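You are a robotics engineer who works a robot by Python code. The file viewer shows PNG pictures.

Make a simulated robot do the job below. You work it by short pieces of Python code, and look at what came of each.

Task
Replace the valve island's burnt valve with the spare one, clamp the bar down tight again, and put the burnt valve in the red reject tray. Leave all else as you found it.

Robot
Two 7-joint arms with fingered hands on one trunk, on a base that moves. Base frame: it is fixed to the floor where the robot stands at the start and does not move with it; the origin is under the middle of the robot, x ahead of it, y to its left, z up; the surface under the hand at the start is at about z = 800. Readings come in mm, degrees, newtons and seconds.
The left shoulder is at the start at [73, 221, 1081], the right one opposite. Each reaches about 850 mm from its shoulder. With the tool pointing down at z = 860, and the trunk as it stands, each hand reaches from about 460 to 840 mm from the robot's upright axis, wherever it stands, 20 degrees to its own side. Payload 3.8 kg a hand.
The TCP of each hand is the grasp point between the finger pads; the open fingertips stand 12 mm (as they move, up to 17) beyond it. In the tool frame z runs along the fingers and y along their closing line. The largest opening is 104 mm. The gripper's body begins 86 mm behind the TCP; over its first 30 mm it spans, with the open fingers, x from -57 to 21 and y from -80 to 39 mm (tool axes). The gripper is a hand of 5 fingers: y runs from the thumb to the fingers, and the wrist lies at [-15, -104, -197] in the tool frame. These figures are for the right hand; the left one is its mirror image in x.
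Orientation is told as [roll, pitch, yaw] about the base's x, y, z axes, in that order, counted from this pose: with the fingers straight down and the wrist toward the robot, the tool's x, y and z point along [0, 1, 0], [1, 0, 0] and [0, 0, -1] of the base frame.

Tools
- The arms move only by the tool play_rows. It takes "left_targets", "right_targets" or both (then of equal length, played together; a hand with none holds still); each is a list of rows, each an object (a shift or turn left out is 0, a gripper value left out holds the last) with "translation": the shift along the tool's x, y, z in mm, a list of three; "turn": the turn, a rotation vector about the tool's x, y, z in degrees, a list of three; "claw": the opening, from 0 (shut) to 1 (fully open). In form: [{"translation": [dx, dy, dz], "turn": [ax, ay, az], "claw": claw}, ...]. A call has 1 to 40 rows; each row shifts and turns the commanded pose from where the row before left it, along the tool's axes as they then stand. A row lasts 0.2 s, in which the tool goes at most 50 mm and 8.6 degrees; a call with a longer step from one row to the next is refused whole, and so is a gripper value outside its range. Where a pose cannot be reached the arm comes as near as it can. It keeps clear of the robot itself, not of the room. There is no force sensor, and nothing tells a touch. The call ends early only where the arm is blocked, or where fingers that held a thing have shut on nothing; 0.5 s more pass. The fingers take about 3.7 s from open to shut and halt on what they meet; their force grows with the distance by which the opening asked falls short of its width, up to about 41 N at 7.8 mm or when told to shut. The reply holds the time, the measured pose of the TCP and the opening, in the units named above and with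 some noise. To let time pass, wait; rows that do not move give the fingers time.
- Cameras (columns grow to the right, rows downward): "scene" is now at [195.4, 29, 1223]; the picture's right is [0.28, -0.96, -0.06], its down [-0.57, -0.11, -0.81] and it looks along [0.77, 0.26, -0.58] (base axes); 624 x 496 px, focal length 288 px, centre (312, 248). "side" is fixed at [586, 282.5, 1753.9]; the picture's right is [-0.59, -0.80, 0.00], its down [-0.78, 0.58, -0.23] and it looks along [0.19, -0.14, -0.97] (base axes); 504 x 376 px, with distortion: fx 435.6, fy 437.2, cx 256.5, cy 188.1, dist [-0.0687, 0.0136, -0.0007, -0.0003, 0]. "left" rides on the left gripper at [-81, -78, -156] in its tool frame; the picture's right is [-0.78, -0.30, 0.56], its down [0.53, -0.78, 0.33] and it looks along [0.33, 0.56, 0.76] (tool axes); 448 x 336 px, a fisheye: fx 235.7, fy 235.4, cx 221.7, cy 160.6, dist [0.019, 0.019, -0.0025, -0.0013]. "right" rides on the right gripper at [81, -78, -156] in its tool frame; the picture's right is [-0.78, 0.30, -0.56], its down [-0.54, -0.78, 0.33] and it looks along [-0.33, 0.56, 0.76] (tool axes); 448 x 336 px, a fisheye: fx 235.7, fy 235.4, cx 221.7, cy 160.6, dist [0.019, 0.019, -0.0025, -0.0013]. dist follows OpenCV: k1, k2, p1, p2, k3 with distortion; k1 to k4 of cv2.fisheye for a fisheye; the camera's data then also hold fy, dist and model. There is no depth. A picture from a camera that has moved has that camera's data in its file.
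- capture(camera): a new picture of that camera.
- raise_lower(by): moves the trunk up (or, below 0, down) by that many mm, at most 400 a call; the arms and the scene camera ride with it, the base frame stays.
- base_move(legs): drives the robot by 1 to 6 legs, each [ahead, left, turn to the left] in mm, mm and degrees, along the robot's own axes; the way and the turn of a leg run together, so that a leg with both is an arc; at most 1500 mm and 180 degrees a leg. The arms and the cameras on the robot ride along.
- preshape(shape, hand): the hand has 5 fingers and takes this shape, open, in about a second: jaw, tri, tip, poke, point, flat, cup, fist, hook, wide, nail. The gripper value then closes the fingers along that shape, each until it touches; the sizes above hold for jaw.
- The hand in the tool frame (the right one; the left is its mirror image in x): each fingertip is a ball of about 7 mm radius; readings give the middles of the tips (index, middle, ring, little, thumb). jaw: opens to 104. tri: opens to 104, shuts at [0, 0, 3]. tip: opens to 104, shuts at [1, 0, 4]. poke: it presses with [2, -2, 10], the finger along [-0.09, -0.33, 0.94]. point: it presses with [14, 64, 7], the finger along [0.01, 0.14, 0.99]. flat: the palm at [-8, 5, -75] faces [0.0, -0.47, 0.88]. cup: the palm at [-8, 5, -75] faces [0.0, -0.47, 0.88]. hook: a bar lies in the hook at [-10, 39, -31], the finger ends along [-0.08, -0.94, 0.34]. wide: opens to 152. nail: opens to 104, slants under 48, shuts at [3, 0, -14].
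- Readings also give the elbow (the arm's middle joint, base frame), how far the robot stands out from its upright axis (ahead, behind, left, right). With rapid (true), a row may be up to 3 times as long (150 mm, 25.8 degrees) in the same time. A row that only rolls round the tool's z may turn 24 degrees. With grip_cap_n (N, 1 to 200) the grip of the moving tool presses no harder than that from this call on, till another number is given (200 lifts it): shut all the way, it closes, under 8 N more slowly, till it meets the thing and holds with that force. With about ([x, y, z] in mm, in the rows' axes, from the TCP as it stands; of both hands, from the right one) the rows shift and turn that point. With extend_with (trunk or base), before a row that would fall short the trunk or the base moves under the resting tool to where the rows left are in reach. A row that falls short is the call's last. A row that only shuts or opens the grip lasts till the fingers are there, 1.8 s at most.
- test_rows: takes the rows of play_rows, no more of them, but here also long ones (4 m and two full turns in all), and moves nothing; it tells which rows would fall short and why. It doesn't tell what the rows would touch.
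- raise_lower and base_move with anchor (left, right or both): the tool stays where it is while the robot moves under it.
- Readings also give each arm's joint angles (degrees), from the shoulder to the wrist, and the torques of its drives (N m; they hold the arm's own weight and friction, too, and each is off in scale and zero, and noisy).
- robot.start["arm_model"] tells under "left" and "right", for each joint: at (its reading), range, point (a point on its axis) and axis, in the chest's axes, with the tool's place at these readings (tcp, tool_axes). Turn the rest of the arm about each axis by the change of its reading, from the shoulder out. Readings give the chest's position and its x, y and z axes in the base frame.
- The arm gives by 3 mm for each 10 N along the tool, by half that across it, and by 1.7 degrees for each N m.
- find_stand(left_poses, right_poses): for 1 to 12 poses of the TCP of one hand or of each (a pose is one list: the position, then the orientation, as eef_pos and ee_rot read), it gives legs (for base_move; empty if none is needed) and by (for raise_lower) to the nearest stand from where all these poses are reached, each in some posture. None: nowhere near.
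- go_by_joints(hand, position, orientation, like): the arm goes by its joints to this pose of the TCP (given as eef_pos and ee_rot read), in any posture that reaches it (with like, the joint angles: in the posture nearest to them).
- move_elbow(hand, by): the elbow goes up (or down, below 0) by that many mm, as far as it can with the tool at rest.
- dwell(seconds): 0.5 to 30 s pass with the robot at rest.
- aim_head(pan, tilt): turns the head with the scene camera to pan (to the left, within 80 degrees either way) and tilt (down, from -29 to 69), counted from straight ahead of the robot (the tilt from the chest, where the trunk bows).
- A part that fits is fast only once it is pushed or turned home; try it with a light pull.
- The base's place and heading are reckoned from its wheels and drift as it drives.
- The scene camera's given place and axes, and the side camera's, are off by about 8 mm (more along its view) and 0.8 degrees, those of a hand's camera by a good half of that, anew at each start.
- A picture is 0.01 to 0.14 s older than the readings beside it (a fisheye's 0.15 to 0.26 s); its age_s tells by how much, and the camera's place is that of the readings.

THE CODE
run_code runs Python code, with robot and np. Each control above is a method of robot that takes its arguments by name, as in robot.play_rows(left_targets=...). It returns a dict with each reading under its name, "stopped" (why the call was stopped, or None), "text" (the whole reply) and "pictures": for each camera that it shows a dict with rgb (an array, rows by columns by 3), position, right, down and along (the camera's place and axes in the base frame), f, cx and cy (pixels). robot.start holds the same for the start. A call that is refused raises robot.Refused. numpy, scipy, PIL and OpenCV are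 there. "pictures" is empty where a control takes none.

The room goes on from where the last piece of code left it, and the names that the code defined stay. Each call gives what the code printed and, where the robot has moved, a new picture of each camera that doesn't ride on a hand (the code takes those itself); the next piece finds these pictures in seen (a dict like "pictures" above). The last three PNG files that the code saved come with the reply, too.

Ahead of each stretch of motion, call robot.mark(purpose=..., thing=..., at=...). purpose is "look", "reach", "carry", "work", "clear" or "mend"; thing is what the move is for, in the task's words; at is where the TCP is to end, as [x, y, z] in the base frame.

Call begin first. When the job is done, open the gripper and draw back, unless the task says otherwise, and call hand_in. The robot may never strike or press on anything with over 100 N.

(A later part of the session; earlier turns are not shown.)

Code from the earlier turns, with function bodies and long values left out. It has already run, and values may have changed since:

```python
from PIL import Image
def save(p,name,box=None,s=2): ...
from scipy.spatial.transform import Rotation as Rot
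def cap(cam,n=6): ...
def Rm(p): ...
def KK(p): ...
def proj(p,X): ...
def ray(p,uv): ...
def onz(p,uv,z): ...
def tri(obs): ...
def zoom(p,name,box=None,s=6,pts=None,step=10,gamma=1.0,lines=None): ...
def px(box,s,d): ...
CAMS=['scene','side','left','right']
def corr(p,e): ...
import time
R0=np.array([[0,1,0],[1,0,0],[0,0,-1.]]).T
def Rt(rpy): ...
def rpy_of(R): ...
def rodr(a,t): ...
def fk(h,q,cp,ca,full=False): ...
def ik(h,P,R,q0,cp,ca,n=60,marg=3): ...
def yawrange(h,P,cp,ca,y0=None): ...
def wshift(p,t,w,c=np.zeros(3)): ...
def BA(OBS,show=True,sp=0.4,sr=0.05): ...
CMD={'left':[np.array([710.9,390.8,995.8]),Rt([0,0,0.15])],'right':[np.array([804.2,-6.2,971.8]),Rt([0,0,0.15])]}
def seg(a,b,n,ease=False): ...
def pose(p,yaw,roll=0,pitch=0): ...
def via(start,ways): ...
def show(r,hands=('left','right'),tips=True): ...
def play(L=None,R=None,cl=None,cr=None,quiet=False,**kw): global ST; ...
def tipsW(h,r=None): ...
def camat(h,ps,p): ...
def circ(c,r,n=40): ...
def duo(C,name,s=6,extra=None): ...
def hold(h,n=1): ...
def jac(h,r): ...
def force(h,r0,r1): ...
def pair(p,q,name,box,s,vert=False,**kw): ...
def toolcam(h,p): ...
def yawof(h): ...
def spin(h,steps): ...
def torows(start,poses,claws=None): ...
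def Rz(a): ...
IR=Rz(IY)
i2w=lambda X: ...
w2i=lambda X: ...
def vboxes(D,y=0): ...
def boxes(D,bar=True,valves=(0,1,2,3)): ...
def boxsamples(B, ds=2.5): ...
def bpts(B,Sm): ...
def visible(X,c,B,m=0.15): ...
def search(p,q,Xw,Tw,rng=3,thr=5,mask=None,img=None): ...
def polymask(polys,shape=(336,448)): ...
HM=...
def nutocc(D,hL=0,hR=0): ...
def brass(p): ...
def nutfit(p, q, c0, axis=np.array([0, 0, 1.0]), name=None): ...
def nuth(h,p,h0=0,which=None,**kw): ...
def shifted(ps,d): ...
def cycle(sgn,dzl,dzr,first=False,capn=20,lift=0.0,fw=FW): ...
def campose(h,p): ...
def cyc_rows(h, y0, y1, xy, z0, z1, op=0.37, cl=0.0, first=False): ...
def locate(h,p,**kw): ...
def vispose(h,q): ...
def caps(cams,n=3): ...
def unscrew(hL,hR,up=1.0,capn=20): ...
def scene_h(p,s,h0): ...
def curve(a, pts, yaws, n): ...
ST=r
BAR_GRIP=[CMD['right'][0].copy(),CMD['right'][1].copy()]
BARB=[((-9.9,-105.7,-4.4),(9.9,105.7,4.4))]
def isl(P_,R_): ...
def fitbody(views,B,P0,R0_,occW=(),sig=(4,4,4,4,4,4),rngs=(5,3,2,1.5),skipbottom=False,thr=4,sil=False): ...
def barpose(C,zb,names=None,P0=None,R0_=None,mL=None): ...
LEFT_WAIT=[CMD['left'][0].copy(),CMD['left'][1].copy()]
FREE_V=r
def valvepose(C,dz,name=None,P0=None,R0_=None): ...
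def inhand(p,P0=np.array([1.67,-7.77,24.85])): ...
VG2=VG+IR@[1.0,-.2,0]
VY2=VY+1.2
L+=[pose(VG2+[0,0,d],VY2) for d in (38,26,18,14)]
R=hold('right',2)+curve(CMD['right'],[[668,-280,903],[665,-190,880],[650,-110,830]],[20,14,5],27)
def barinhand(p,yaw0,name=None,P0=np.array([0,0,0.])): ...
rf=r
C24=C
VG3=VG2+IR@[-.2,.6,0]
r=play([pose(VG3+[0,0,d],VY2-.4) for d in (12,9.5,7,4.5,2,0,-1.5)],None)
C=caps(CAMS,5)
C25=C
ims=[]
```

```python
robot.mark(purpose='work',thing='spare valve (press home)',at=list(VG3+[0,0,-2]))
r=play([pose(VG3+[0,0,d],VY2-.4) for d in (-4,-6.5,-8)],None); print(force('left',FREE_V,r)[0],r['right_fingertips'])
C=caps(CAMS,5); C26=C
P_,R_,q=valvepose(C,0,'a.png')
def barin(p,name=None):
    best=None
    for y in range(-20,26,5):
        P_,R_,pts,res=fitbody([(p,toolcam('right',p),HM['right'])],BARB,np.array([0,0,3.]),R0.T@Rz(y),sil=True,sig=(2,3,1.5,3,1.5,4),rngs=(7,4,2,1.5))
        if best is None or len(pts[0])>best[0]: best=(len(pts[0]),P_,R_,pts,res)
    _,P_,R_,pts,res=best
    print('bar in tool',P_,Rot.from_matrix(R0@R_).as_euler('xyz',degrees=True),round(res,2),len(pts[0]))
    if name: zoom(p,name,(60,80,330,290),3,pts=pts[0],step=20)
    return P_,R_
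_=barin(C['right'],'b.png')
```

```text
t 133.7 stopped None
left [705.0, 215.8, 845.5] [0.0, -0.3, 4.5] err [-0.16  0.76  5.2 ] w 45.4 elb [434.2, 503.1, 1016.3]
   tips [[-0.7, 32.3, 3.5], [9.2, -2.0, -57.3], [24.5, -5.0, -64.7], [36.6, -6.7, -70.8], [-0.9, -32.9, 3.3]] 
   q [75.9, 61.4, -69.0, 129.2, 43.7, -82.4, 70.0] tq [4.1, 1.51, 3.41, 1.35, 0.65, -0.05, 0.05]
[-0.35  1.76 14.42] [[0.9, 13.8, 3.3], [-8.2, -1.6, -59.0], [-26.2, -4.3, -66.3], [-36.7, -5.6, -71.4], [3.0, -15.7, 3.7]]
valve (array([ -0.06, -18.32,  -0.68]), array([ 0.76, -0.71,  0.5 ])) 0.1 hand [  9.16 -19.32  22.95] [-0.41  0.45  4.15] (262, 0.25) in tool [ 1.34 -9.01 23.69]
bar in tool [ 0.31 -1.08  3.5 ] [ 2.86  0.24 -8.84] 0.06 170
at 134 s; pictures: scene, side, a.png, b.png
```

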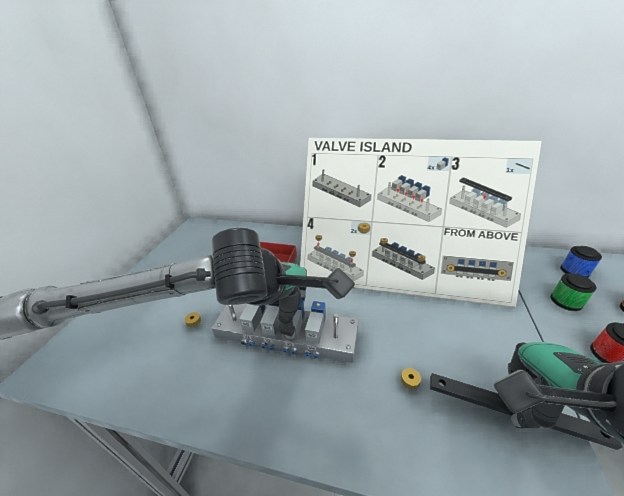

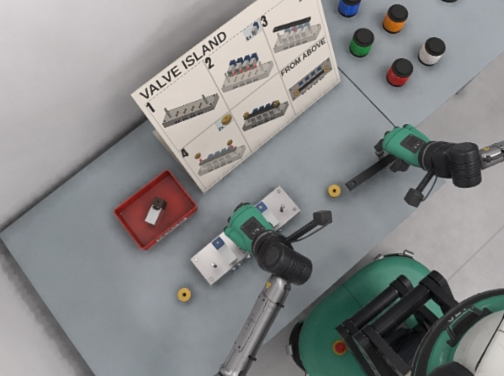

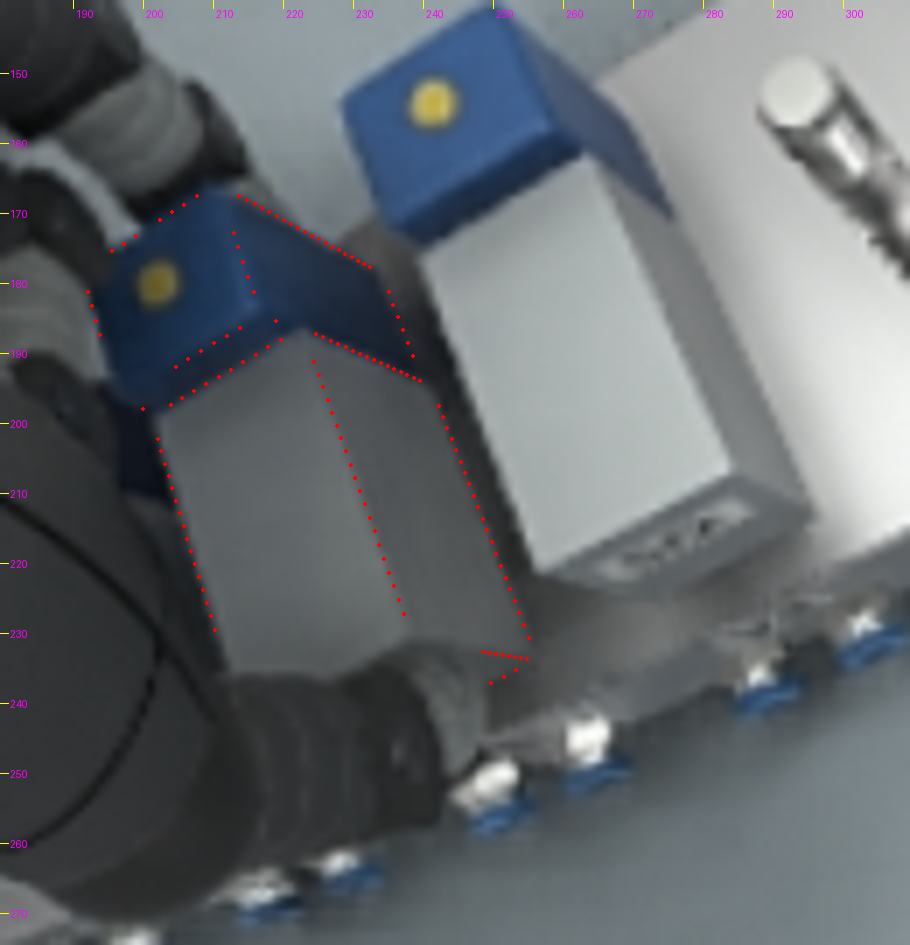

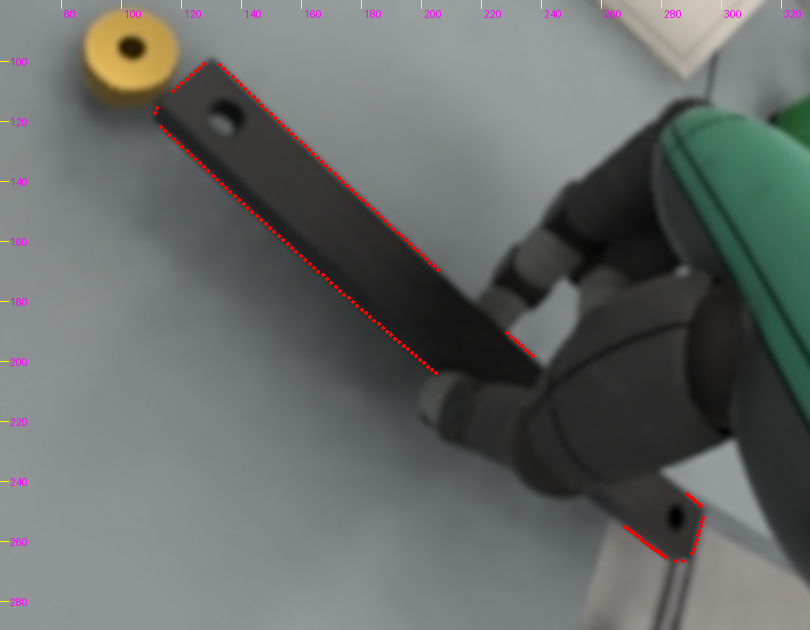

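```python
robot.mark(purpose='clear',thing='spare valve',at=list(LEFT_WAIT[0]))
L=[pose(VG3+[0,0,d],VY2-.4) for d in (-1.5,-1.5,4,18,34)]
r=play(L,hold('right',5),[None,0.66,0.66,0.66,0.66],None,grip_cap_n=9)
C=caps(['right','side'],2); _=barin(C['right'])
L=curve(CMD['left'],[[VG3[0],VG3[1]+10,903],[696,330,912],LEFT_WAIT[0]],[1,-20,-45],12)
r=play(L,None); print(r['right_fingertips'],r['right_grip_width'])
C=caps(CAMS,5); C27=C; _=barin(C['right'],'b.png')
zoom(C['scene'],'a.png',(195,275,375,365),6)
```

```text
t 135.9 stopped None
left [705.0, 213.8, 881.1] [0.2, 0.0, 4.6] err [-0.16 -1.24 -1.2 ] w 69.4 elb [437.1, 504.6, 1029.6]
   tips [[-0.2, 42.0, 4.2], [9.3, -3.6, -47.8], [24.7, -6.9, -54.8], [36.4, -7.5, -62.4], [-0.3, -43.5, 3.2]] 
   q [80.4, 61.1, -66.8, 129.7, 49.3, -86.1, 68.6] tq [7.71, 1.47, 9.98, 0.85, -0.77, 0.29, 0.03]
right [649.5, -109.7, 831.2] [-0.1, 0.0, 5.2] err [-0.5  0.3  1.2] w 14.6 elb [423.5, -437.2, 1051.1]
   tips [[-0.7, 14.0, 4.5], [-8.2, -1.6, -59.0], [-26.2, -4.3, -66.3], [-36.7, -5.6, -71.4], [0.3, -16.5, 2.8]] 
   q [91.0, 67.0, -89.5, 139.4, 43.8, -74.3, 73.8] tq [9.51, 0.8, 6.81, 1.41, -0.73, 0.24, 0.29]
bar in tool [-1.42 -0.37  4.15] [ 1.13  0.31 -0.4 ] 0.06 158
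t 138.8 stopped None
left [689.1, 424.9, 900.7] [-0.1, -0.3, -45.0] err [-0.9 -0.1  0.7] w 69.4 elb [300.7, 553.6, 1091.3]
   tips [[-0.2, 42.0, 4.2], [9.3, -3.6, -47.8], [24.7, -6.9, -54.8], [36.4, -7.5, -62.4], [-0.3, -43.5, 3.2]] 
   q [74.3, 92.8, -60.0, 105.4, 113.5, -60.3, -37.7] tq [5.07, 5.63, 11.8, -0.47, 0.35, 0.61, 0.08]
[[-0.7, 14.0, 4.5], [-8.2, -1.6, -59.0], [-26.2, -4.3, -66.3], [-36.7, -5.6, -71.4], [0.3, -16.5, 2.8]] 14.6
bar in tool [-1.46 -0.31  4.23] [ 1.19  0.34 -0.41] 0.07 158
at 139 s; pictures: scene, side, b.png, a.png
```

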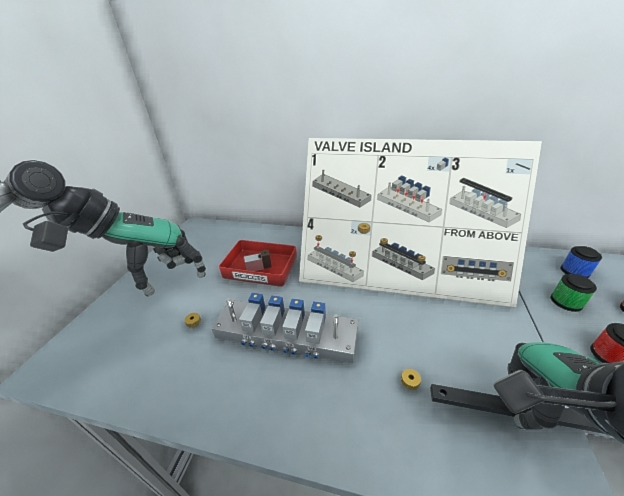

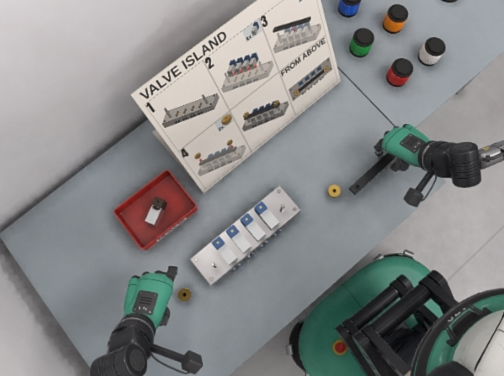

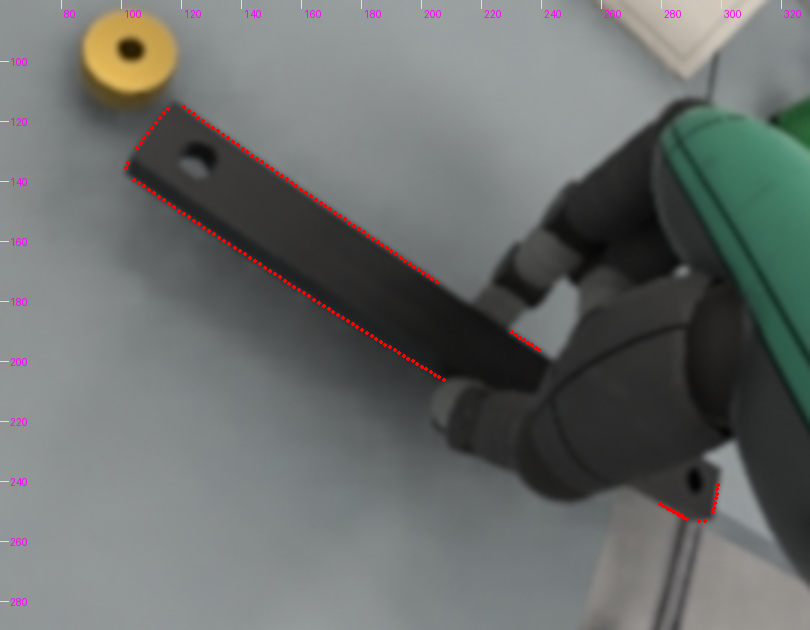

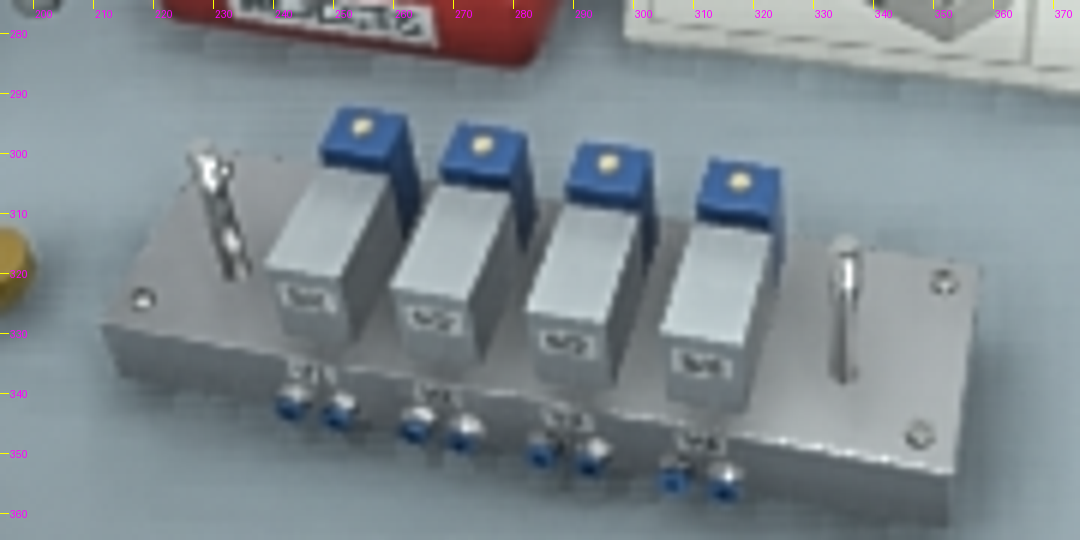

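```python
BH=BAR_GRIP[0]+[0.3,0,28]
R=curve(CMD['right'],[[652,-98,868],[662,-10,912],[BH[0]-2,205,915],[BH[0],BH[1],898],BH],[5,4.5,3.6,3.4,3.4],20)
R+=[R[-1]]
t=robot.test_rows(right_targets=torows(CMD['right'],R))['text'];print(t)
if t.startswith('every'):
    robot.mark(purpose='carry',thing='clamp bar (back onto the studs)',at=list(BAR_GRIP[0]))
    r=play(None,R); rf=r
    C=caps(CAMS,5); C28=C
    Pb,Rb=barin(C['right'])
    P_,R_,qs=barpose(C,63,['a.png','b.png','c.png'])
    v=vispose('right',qs['right']); P2,R2=v[0]+v[1]@Pb,v[1]@Rb
    print('right only: holes',w2i(P2+R2@[0,92.05,-4.4]),w2i(P2+R2@[0,-92.05,-4.4]))
```

```text
every row is in reach
right fingertips at the last pose, as now bent (base frame): [[709.0, 235.0, 887.0], [693.0, 226.0, 950.0], [692.0, 208.0, 957.0], [692.0, 197.0, 962.0], [679.0, 233.0, 888.0]]
t 143.1 stopped None
right [695.1, 235.8, 890.0] [0.1, -0.1, 3.5] err [ 1.39  2.21 -0.4 ] w 15.7 elb [570.8, -118.1, 1080.0]
   tips [[0.9, 13.0, 2.9], [-8.2, -1.6, -59.0], [-26.2, -4.3, -66.3], [-36.7, -5.6, -71.4], [-0.1, -17.4, 3.5]] 
   q [102.4, -6.9, -88.5, 84.5, 52.6, -90.0, 87.5] tq [13.86, 0.05, 7.78, 0.66, -0.91, 0.1, 0.32]
bar in tool [-1.61 -1.17  4.  ] [1.48 0.06 0.73] 0.08 155
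bar (array([ 1.49,  0.76, 61.15]), array([ 2.42, -1.1 ,  1.31])) 0.17 holes [-0.6  92.89 60.65] [  3.74 -90.99  52.86] hand [ 0.31  1.58 70.5 ] [0.24 0.65 3.4 ] [(174, 0.18), (247, 0.18), (295, 0.25)]
right only: holes [-2.57 92.1  64.88] [  0.66 -91.88  59.33]
at 143 s; pictures: scene, side, a.png, b.png, c.png
```

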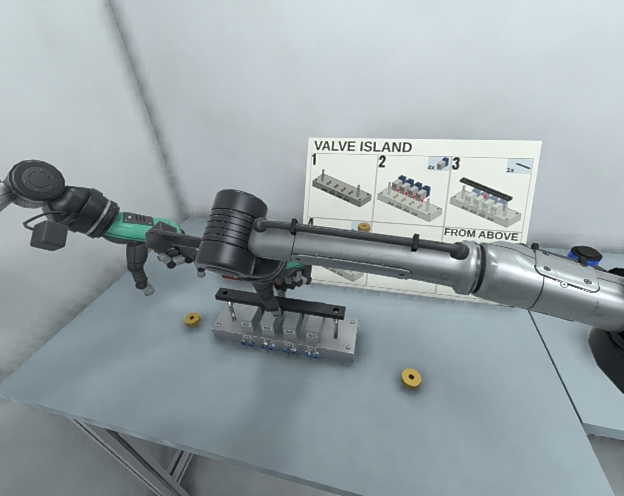

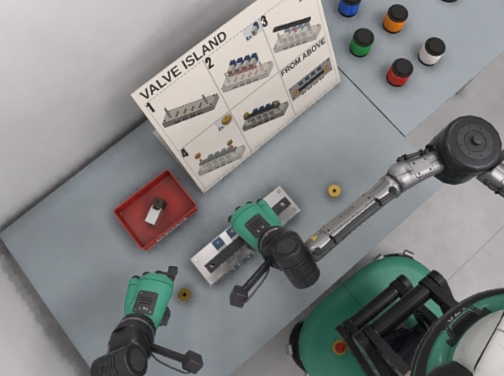

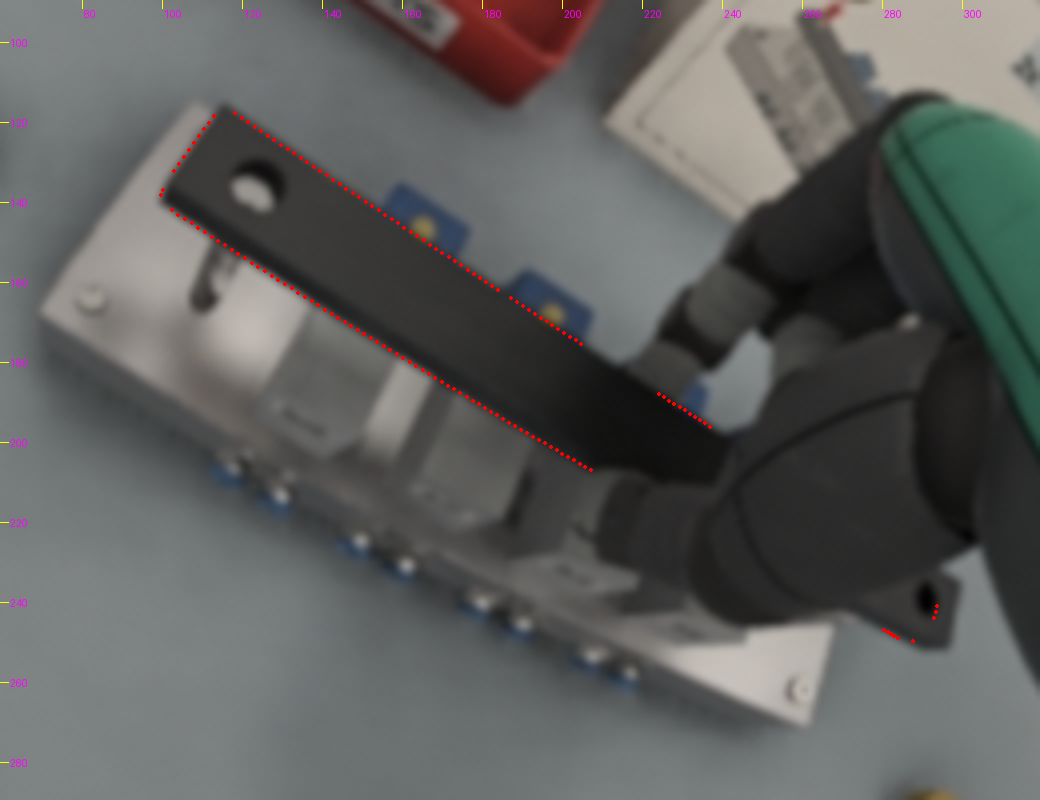

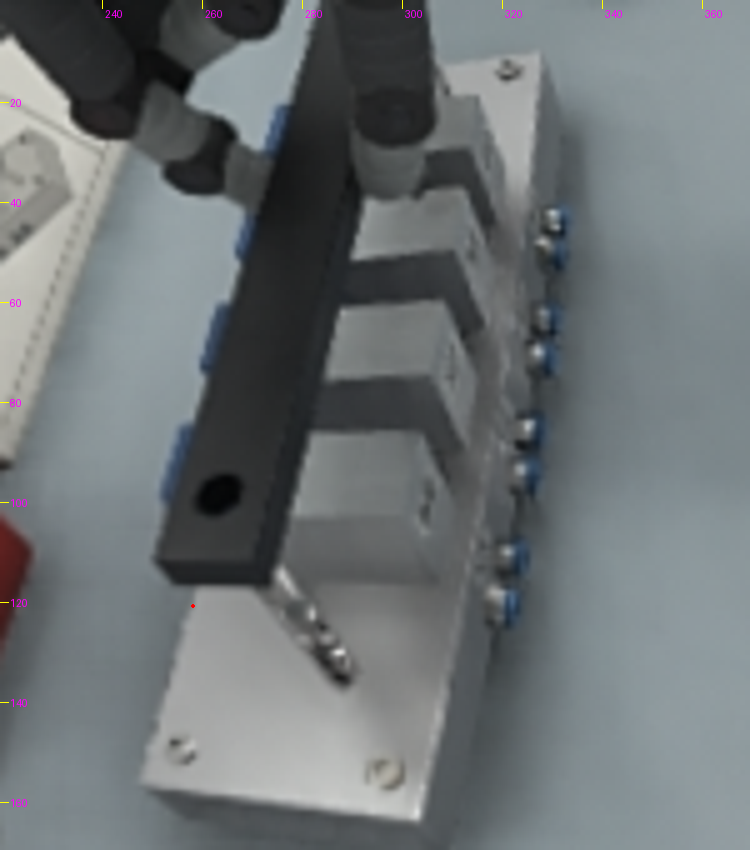

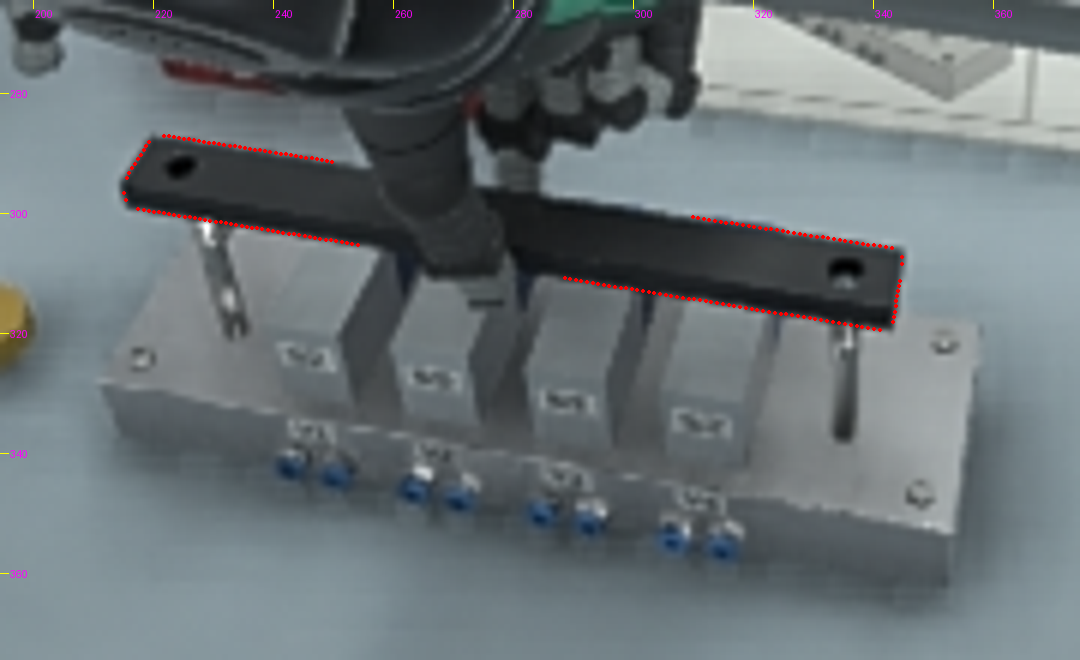

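```python
def settle():
    global ST
    ST=robot.dwell(seconds=0.5); return ST
def barall(C,names=None):
    Pb,Rb=barin(C['right']); zb=CMD['right'][0][2]-822.6-4
    v=vispose('right',locate('right',C['right'],bar=False,occ=[np.array([(-11,-107,zb-5),(11,107,zb+5)])])); P2,R2=v[0]+v[1]@Pb,v[1]@Rb
    print('right only: holes',w2i(P2+R2@[0,92.05,-4.4]),w2i(P2+R2@[0,-92.05,-4.4]))
    return barpose(C,w2i(P2)[2],names,P2,R2)
rf=settle()
C=caps(CAMS,5); C28=C
P_,R_,qs=barall(C,['a.png','b.png','c.png'])
```

```text
bar in tool [-1.67 -1.34  3.7 ] [1.62 0.08 0.82] 0.1 156
right only: holes [-2.79 91.82 62.74] [  0.97 -92.12  56.22]
bar (array([-0.87, -0.22, 63.78]), array([2.06, 0.02, 1.07])) 0.16 holes [-2.6  91.91 62.69] [  0.84 -92.04  56.07] hand [ 0.5   1.35 67.57] [0.4  0.54 3.47] [(175, 0.23), (234, 0.15), (296, 0.25)]
at 144 s; pictures: scene, side, a.png, b.png, c.png
```

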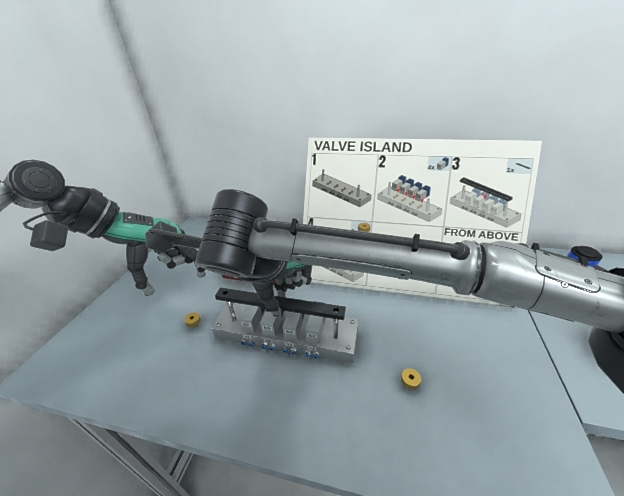

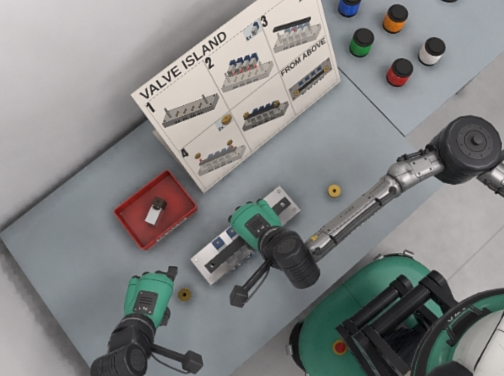

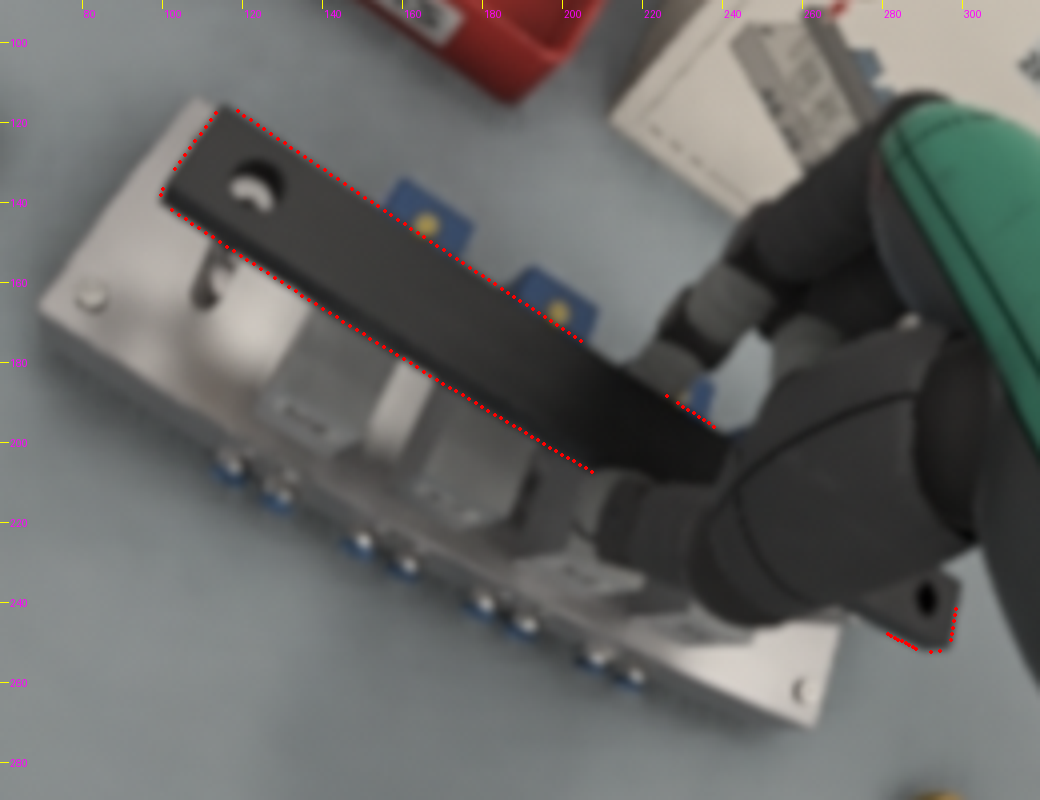

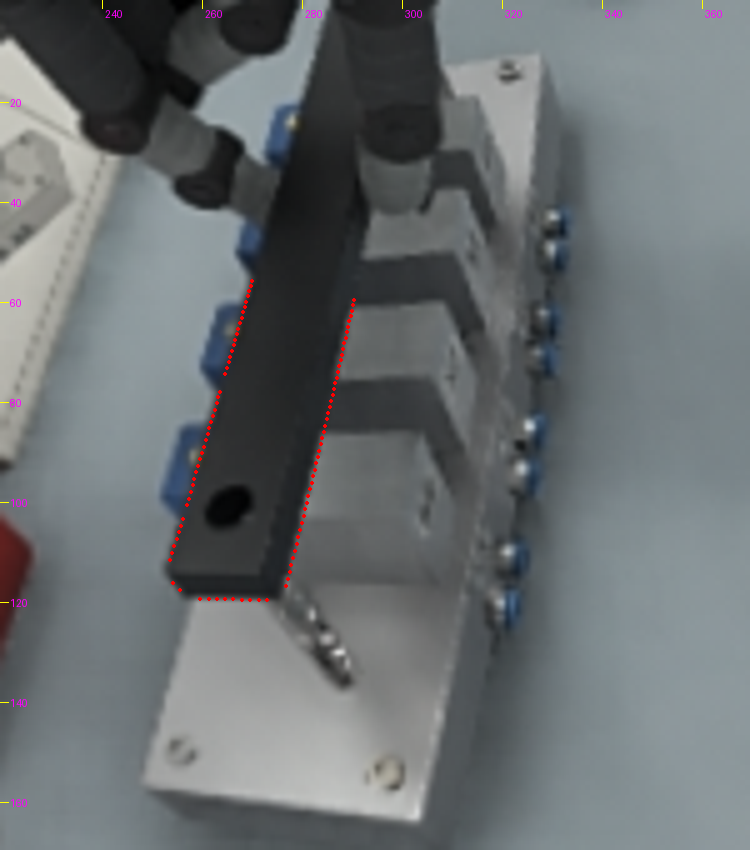

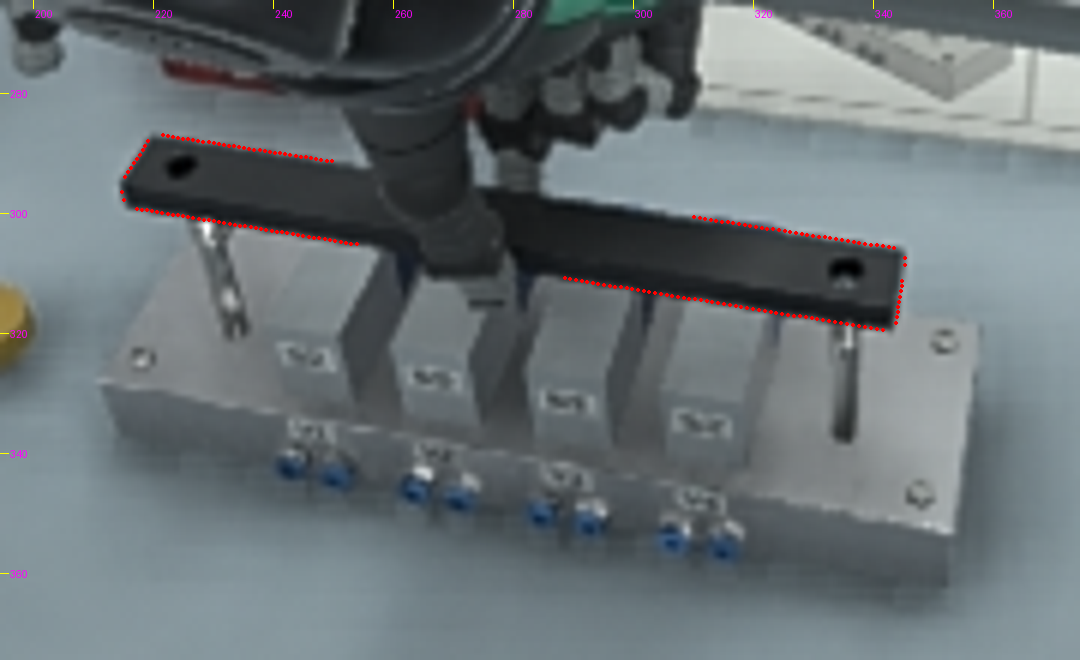

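```python
B1=BH+IR@[1.0,.3,0]; by=3.4-1.15
R=[pose(B1+[0,0,d],by) for d in (-1,-2.5,-5,-7.5,-7.5,-7.5,-7.5)]
r=play(None,R); print(force('right',rf,r)[0])
C=caps(CAMS,5); C29=C
P_,R_,qs=barall(C,['a.png','b.png','c.png'])
```

```text
t 145.1 stopped None
right [696.3, 235.1, 883.5] [0.1, 0.0, 2.3] err [1.61 1.16 0.6 ] w 14.8 elb [569.9, -115.9, 1078.8]
   tips [[1.0, 13.3, 3.9], [-8.2, -1.6, -59.0], [-26.2, -4.3, -66.3], [-36.7, -5.6, -71.4], [-0.3, -16.8, 2.8]] 
   q [101.7, -7.4, -89.0, 83.7, 52.0, -90.2, 88.7] tq [14.26, -0.46, 7.98, 0.39, -0.84, 0.02, 0.25]
[ 0.23  0.01 -0.5 ]
bar in tool [-1.35 -0.2   4.17] [ 1.59 -0.01  0.5 ] 0.08 151
right only: holes [ 2.34 92.74 54.85] [  0.78 -91.25  48.61]
bar (array([ 1.89,  0.63, 55.33]), array([ 2.49,  0.11, -0.32])) 0.15 holes [ 2.4  92.78 54.94] [  1.35 -91.14  46.93] hand [ 1.91  1.92 60.3 ] [0.35 0.88 2.15] [(204, 0.24), (244, 0.18), (285, 0.25)]
at 145 s; pictures: scene, side, a.png, b.png, c.png
```

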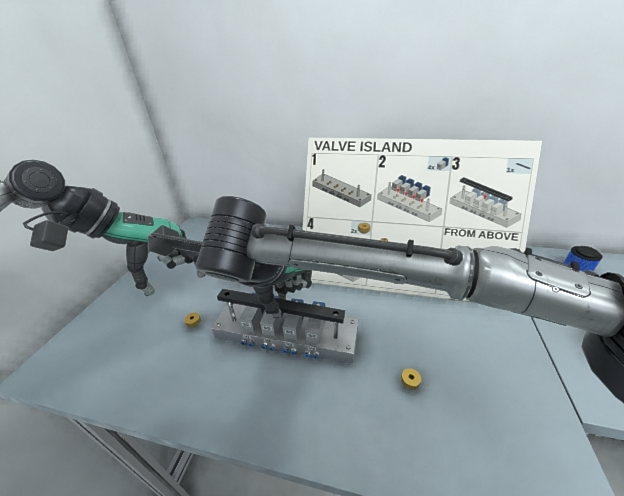

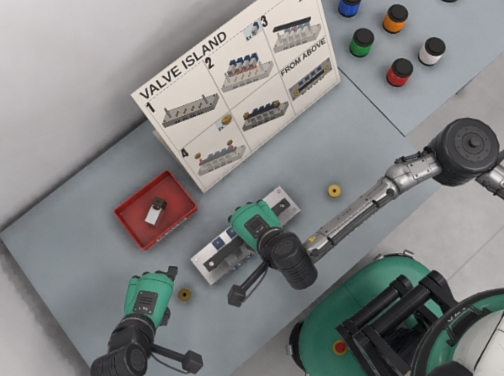

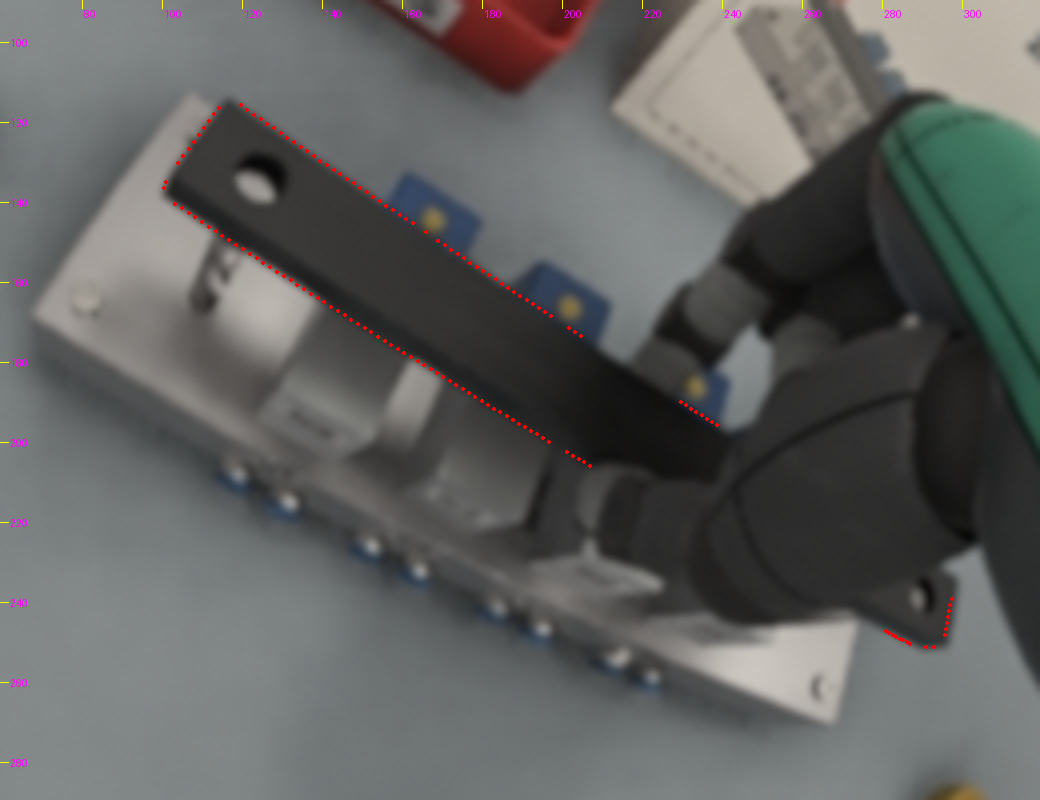

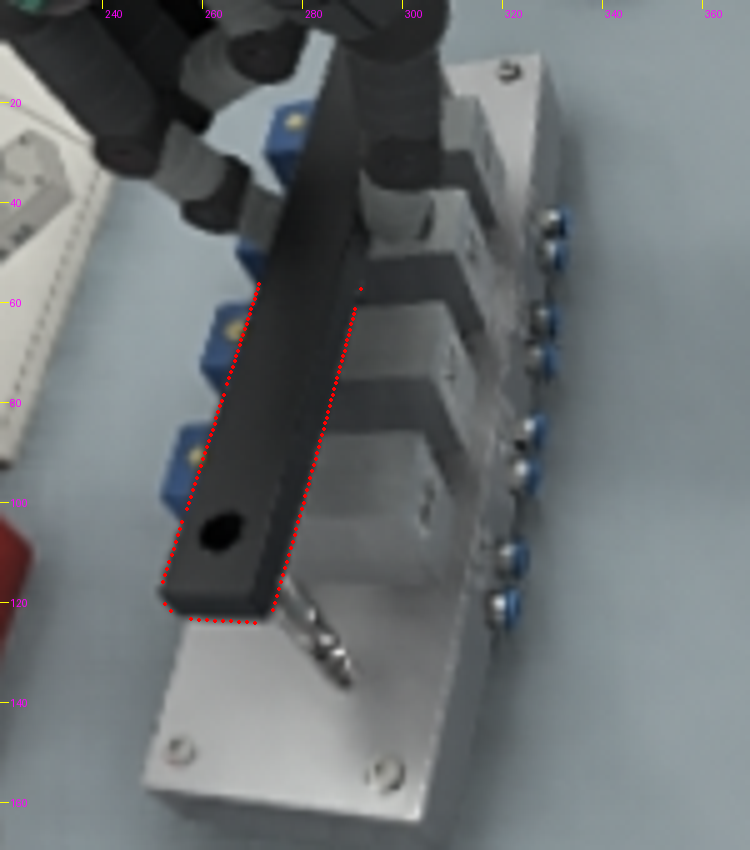

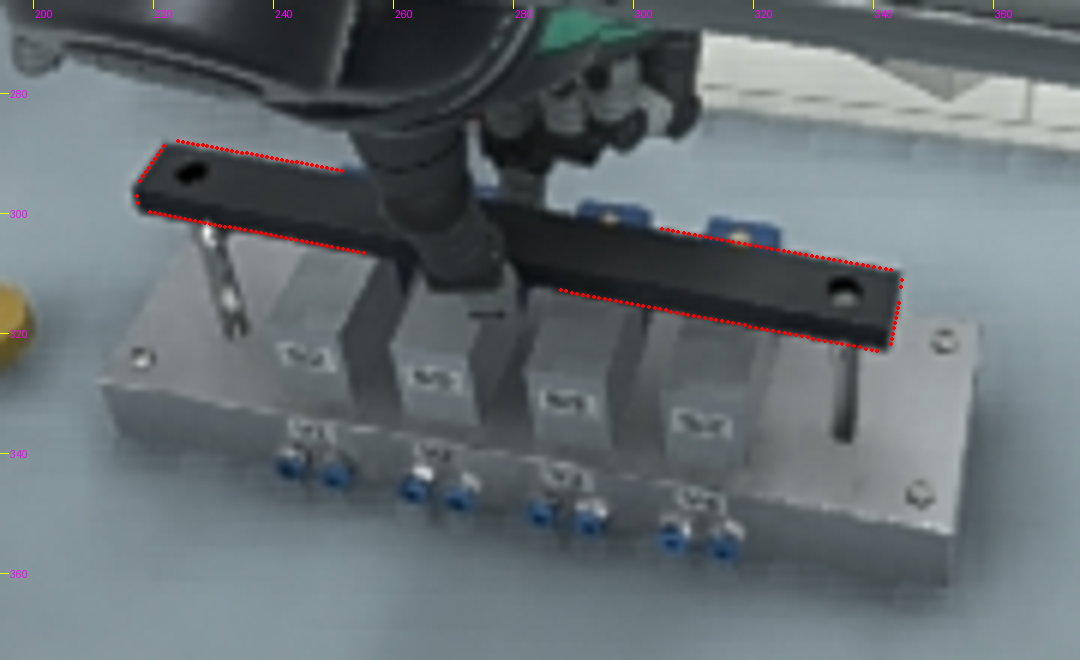

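```python
B2=B1+IR@[-1.4,-.5,0]; by2=by+.25
R=[pose(B2+[0,0,d],by2,roll=ro) for d,ro in ((-7.6,0),(-8,-.3),(-9,-.8),(-10.5,-1.2),(-12,-1.3),(-12,-1.3),(-12,-1.3),(-12,-1.3))]
r=play(None,R); print(force('right',rf,r)[0])
C=caps(CAMS,5); C30=C
P_,R_,qs=barall(C,['a.png','b.png','c.png'])
```

```text
t 146.8 stopped None
right [693.9, 233.8, 879.3] [-1.1, -0.1, 2.2] err [0.58 0.43 0.9 ] w 14.8 elb [570.7, -110.6, 1075.7]
   tips [[1.0, 13.3, 3.9], [-8.2, -1.6, -59.0], [-26.2, -4.3, -66.3], [-36.7, -5.6, -71.4], [-0.3, -16.8, 2.8]] 
   q [101.6, -8.1, -89.6, 83.3, 51.6, -90.8, 88.6] tq [13.87, 0.1, 7.82, 0.37, -0.82, -0.01, 0.27]
[-0.04  0.11  0.14]
bar in tool [-1.16  0.2   5.07] [0.93 0.18 0.33] 0.1 144
right only: holes [-0.47 92.71 46.59] [ -2.63 -91.38  46.9 ]
bar (array([-2.08,  0.36, 52.73]), array([ 0.76, -0.17, -0.15])) 0.24 holes [-1.84 92.46 49.56] [ -2.3  -91.62  47.11] hand [-2.01  1.93 56.19] [-1.01 -1.82  2.11] [(222, 0.29), (248, 0.16), (288, 0.24)]
at 147 s; pictures: scene, side, a.png, b.png, c.png
```

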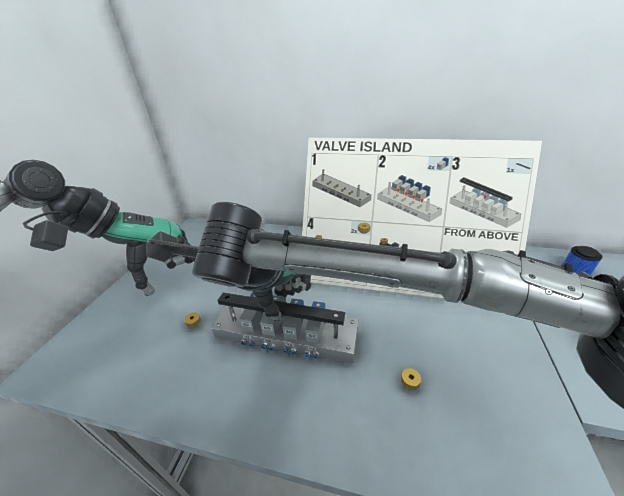

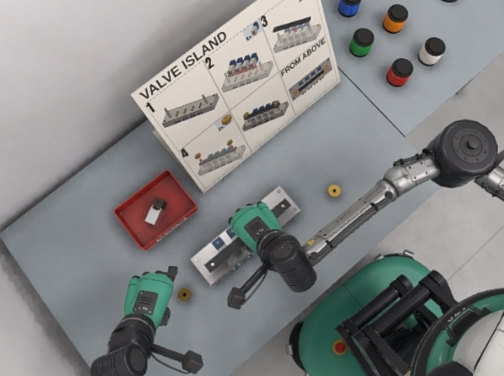

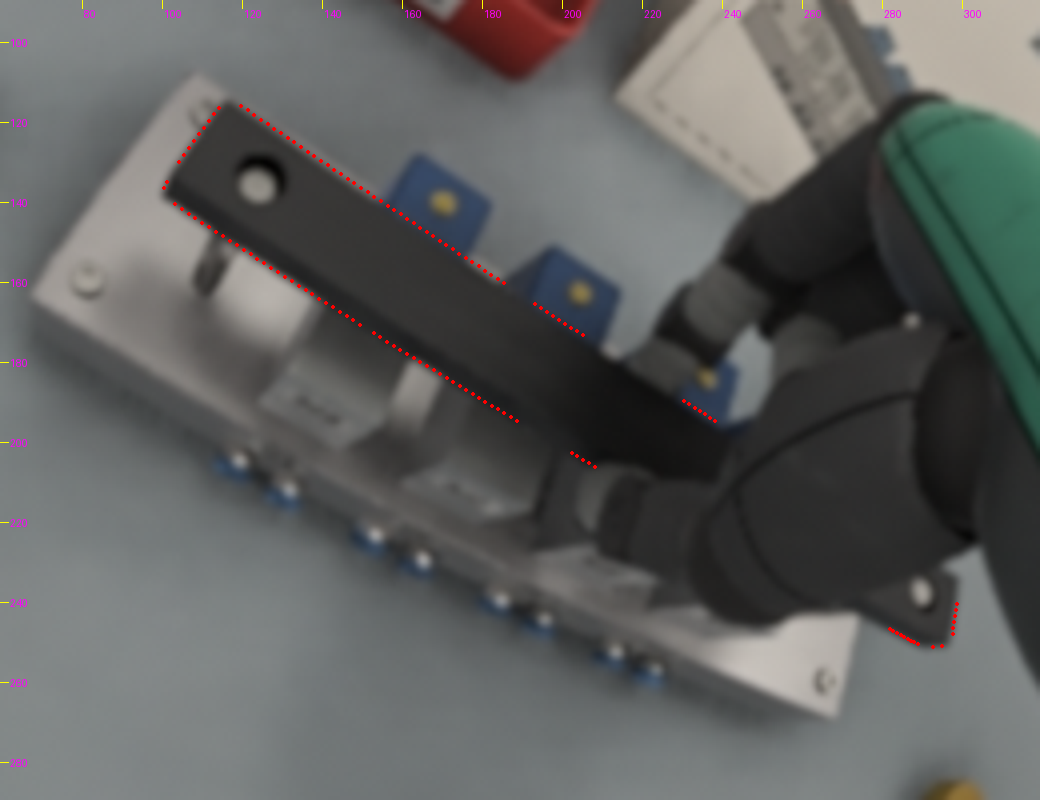

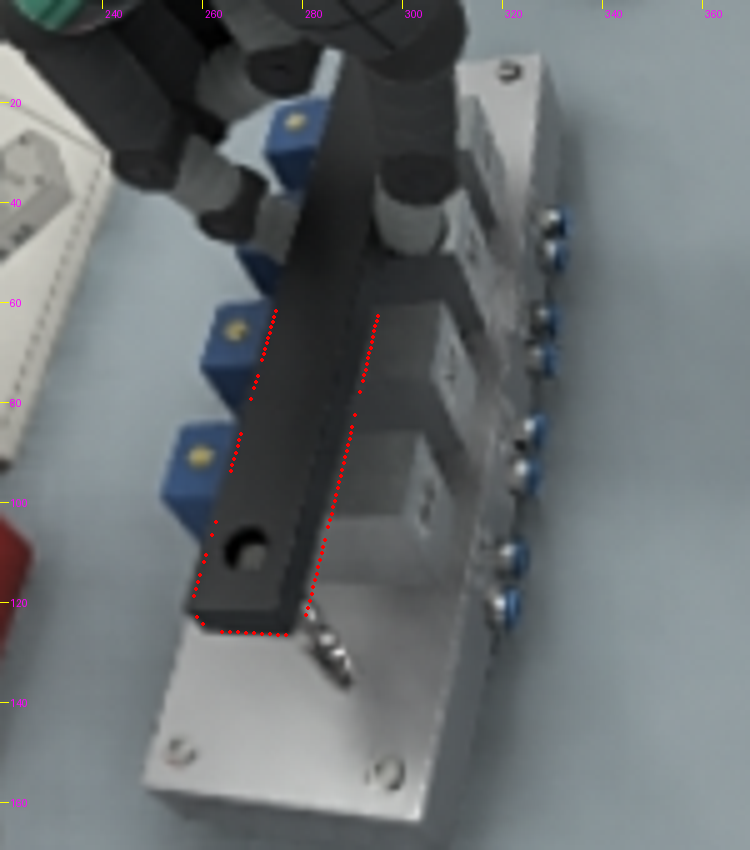

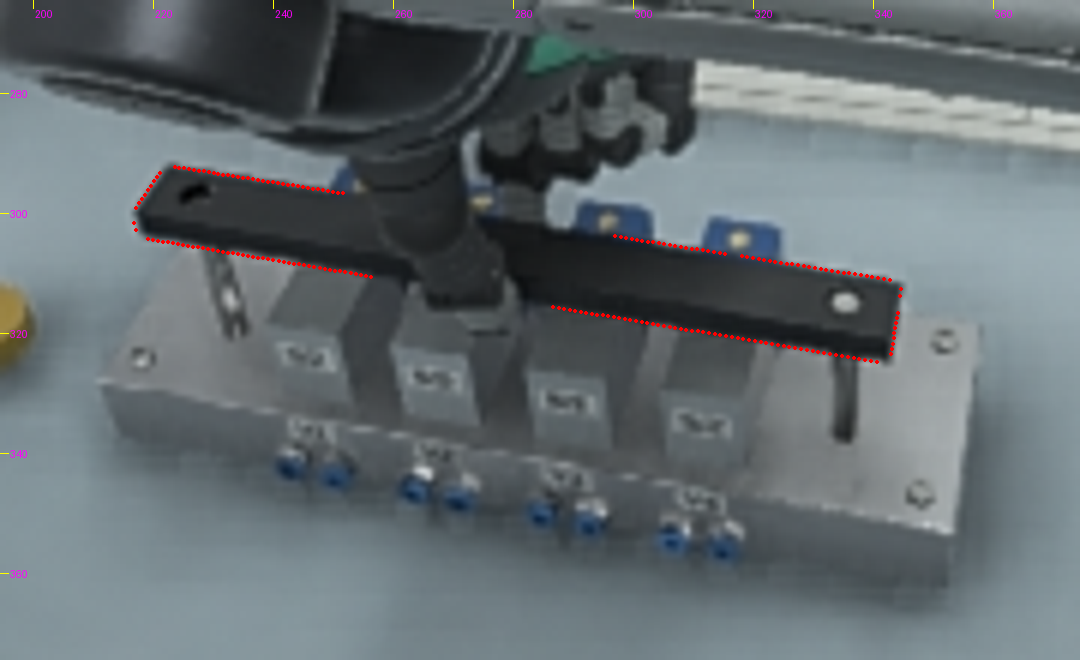

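```python
B3=B2+IR@[.4,0,0]
R=[pose(B3+[0,0,d],by2,roll=-1.3) for d in (-14,-17.5,-21,-24.5,-27,-28.3)]
r=play(None,R); print(force('right',rf,r)[0])
C=caps(CAMS,5); C31=C
zoom(C['scene'],'a.png',(195,265,375,375),6); zoom(C['left'],'b.png',(220,0,370,170),5)
```

```text
t 148.3 stopped None
right [695.9, 233.9, 863.5] [-1.1, -0.1, 2.2] err [2.18 0.51 1.4 ] w 14.8 elb [569.6, -110.8, 1063.9]
   tips [[1.0, 13.3, 3.9], [-8.2, -1.6, -59.0], [-26.2, -4.3, -66.3], [-36.7, -5.6, -71.4], [-0.3, -16.8, 2.8]] 
   q [100.1, -8.1, -90.9, 83.2, 50.3, -89.7, 89.2] tq [13.48, -0.24, 7.6, 0.82, -0.84, -0.1, 0.31]
[0.19 0.4  0.09]
at 148 s; pictures: scene, side, a.png, b.png
```

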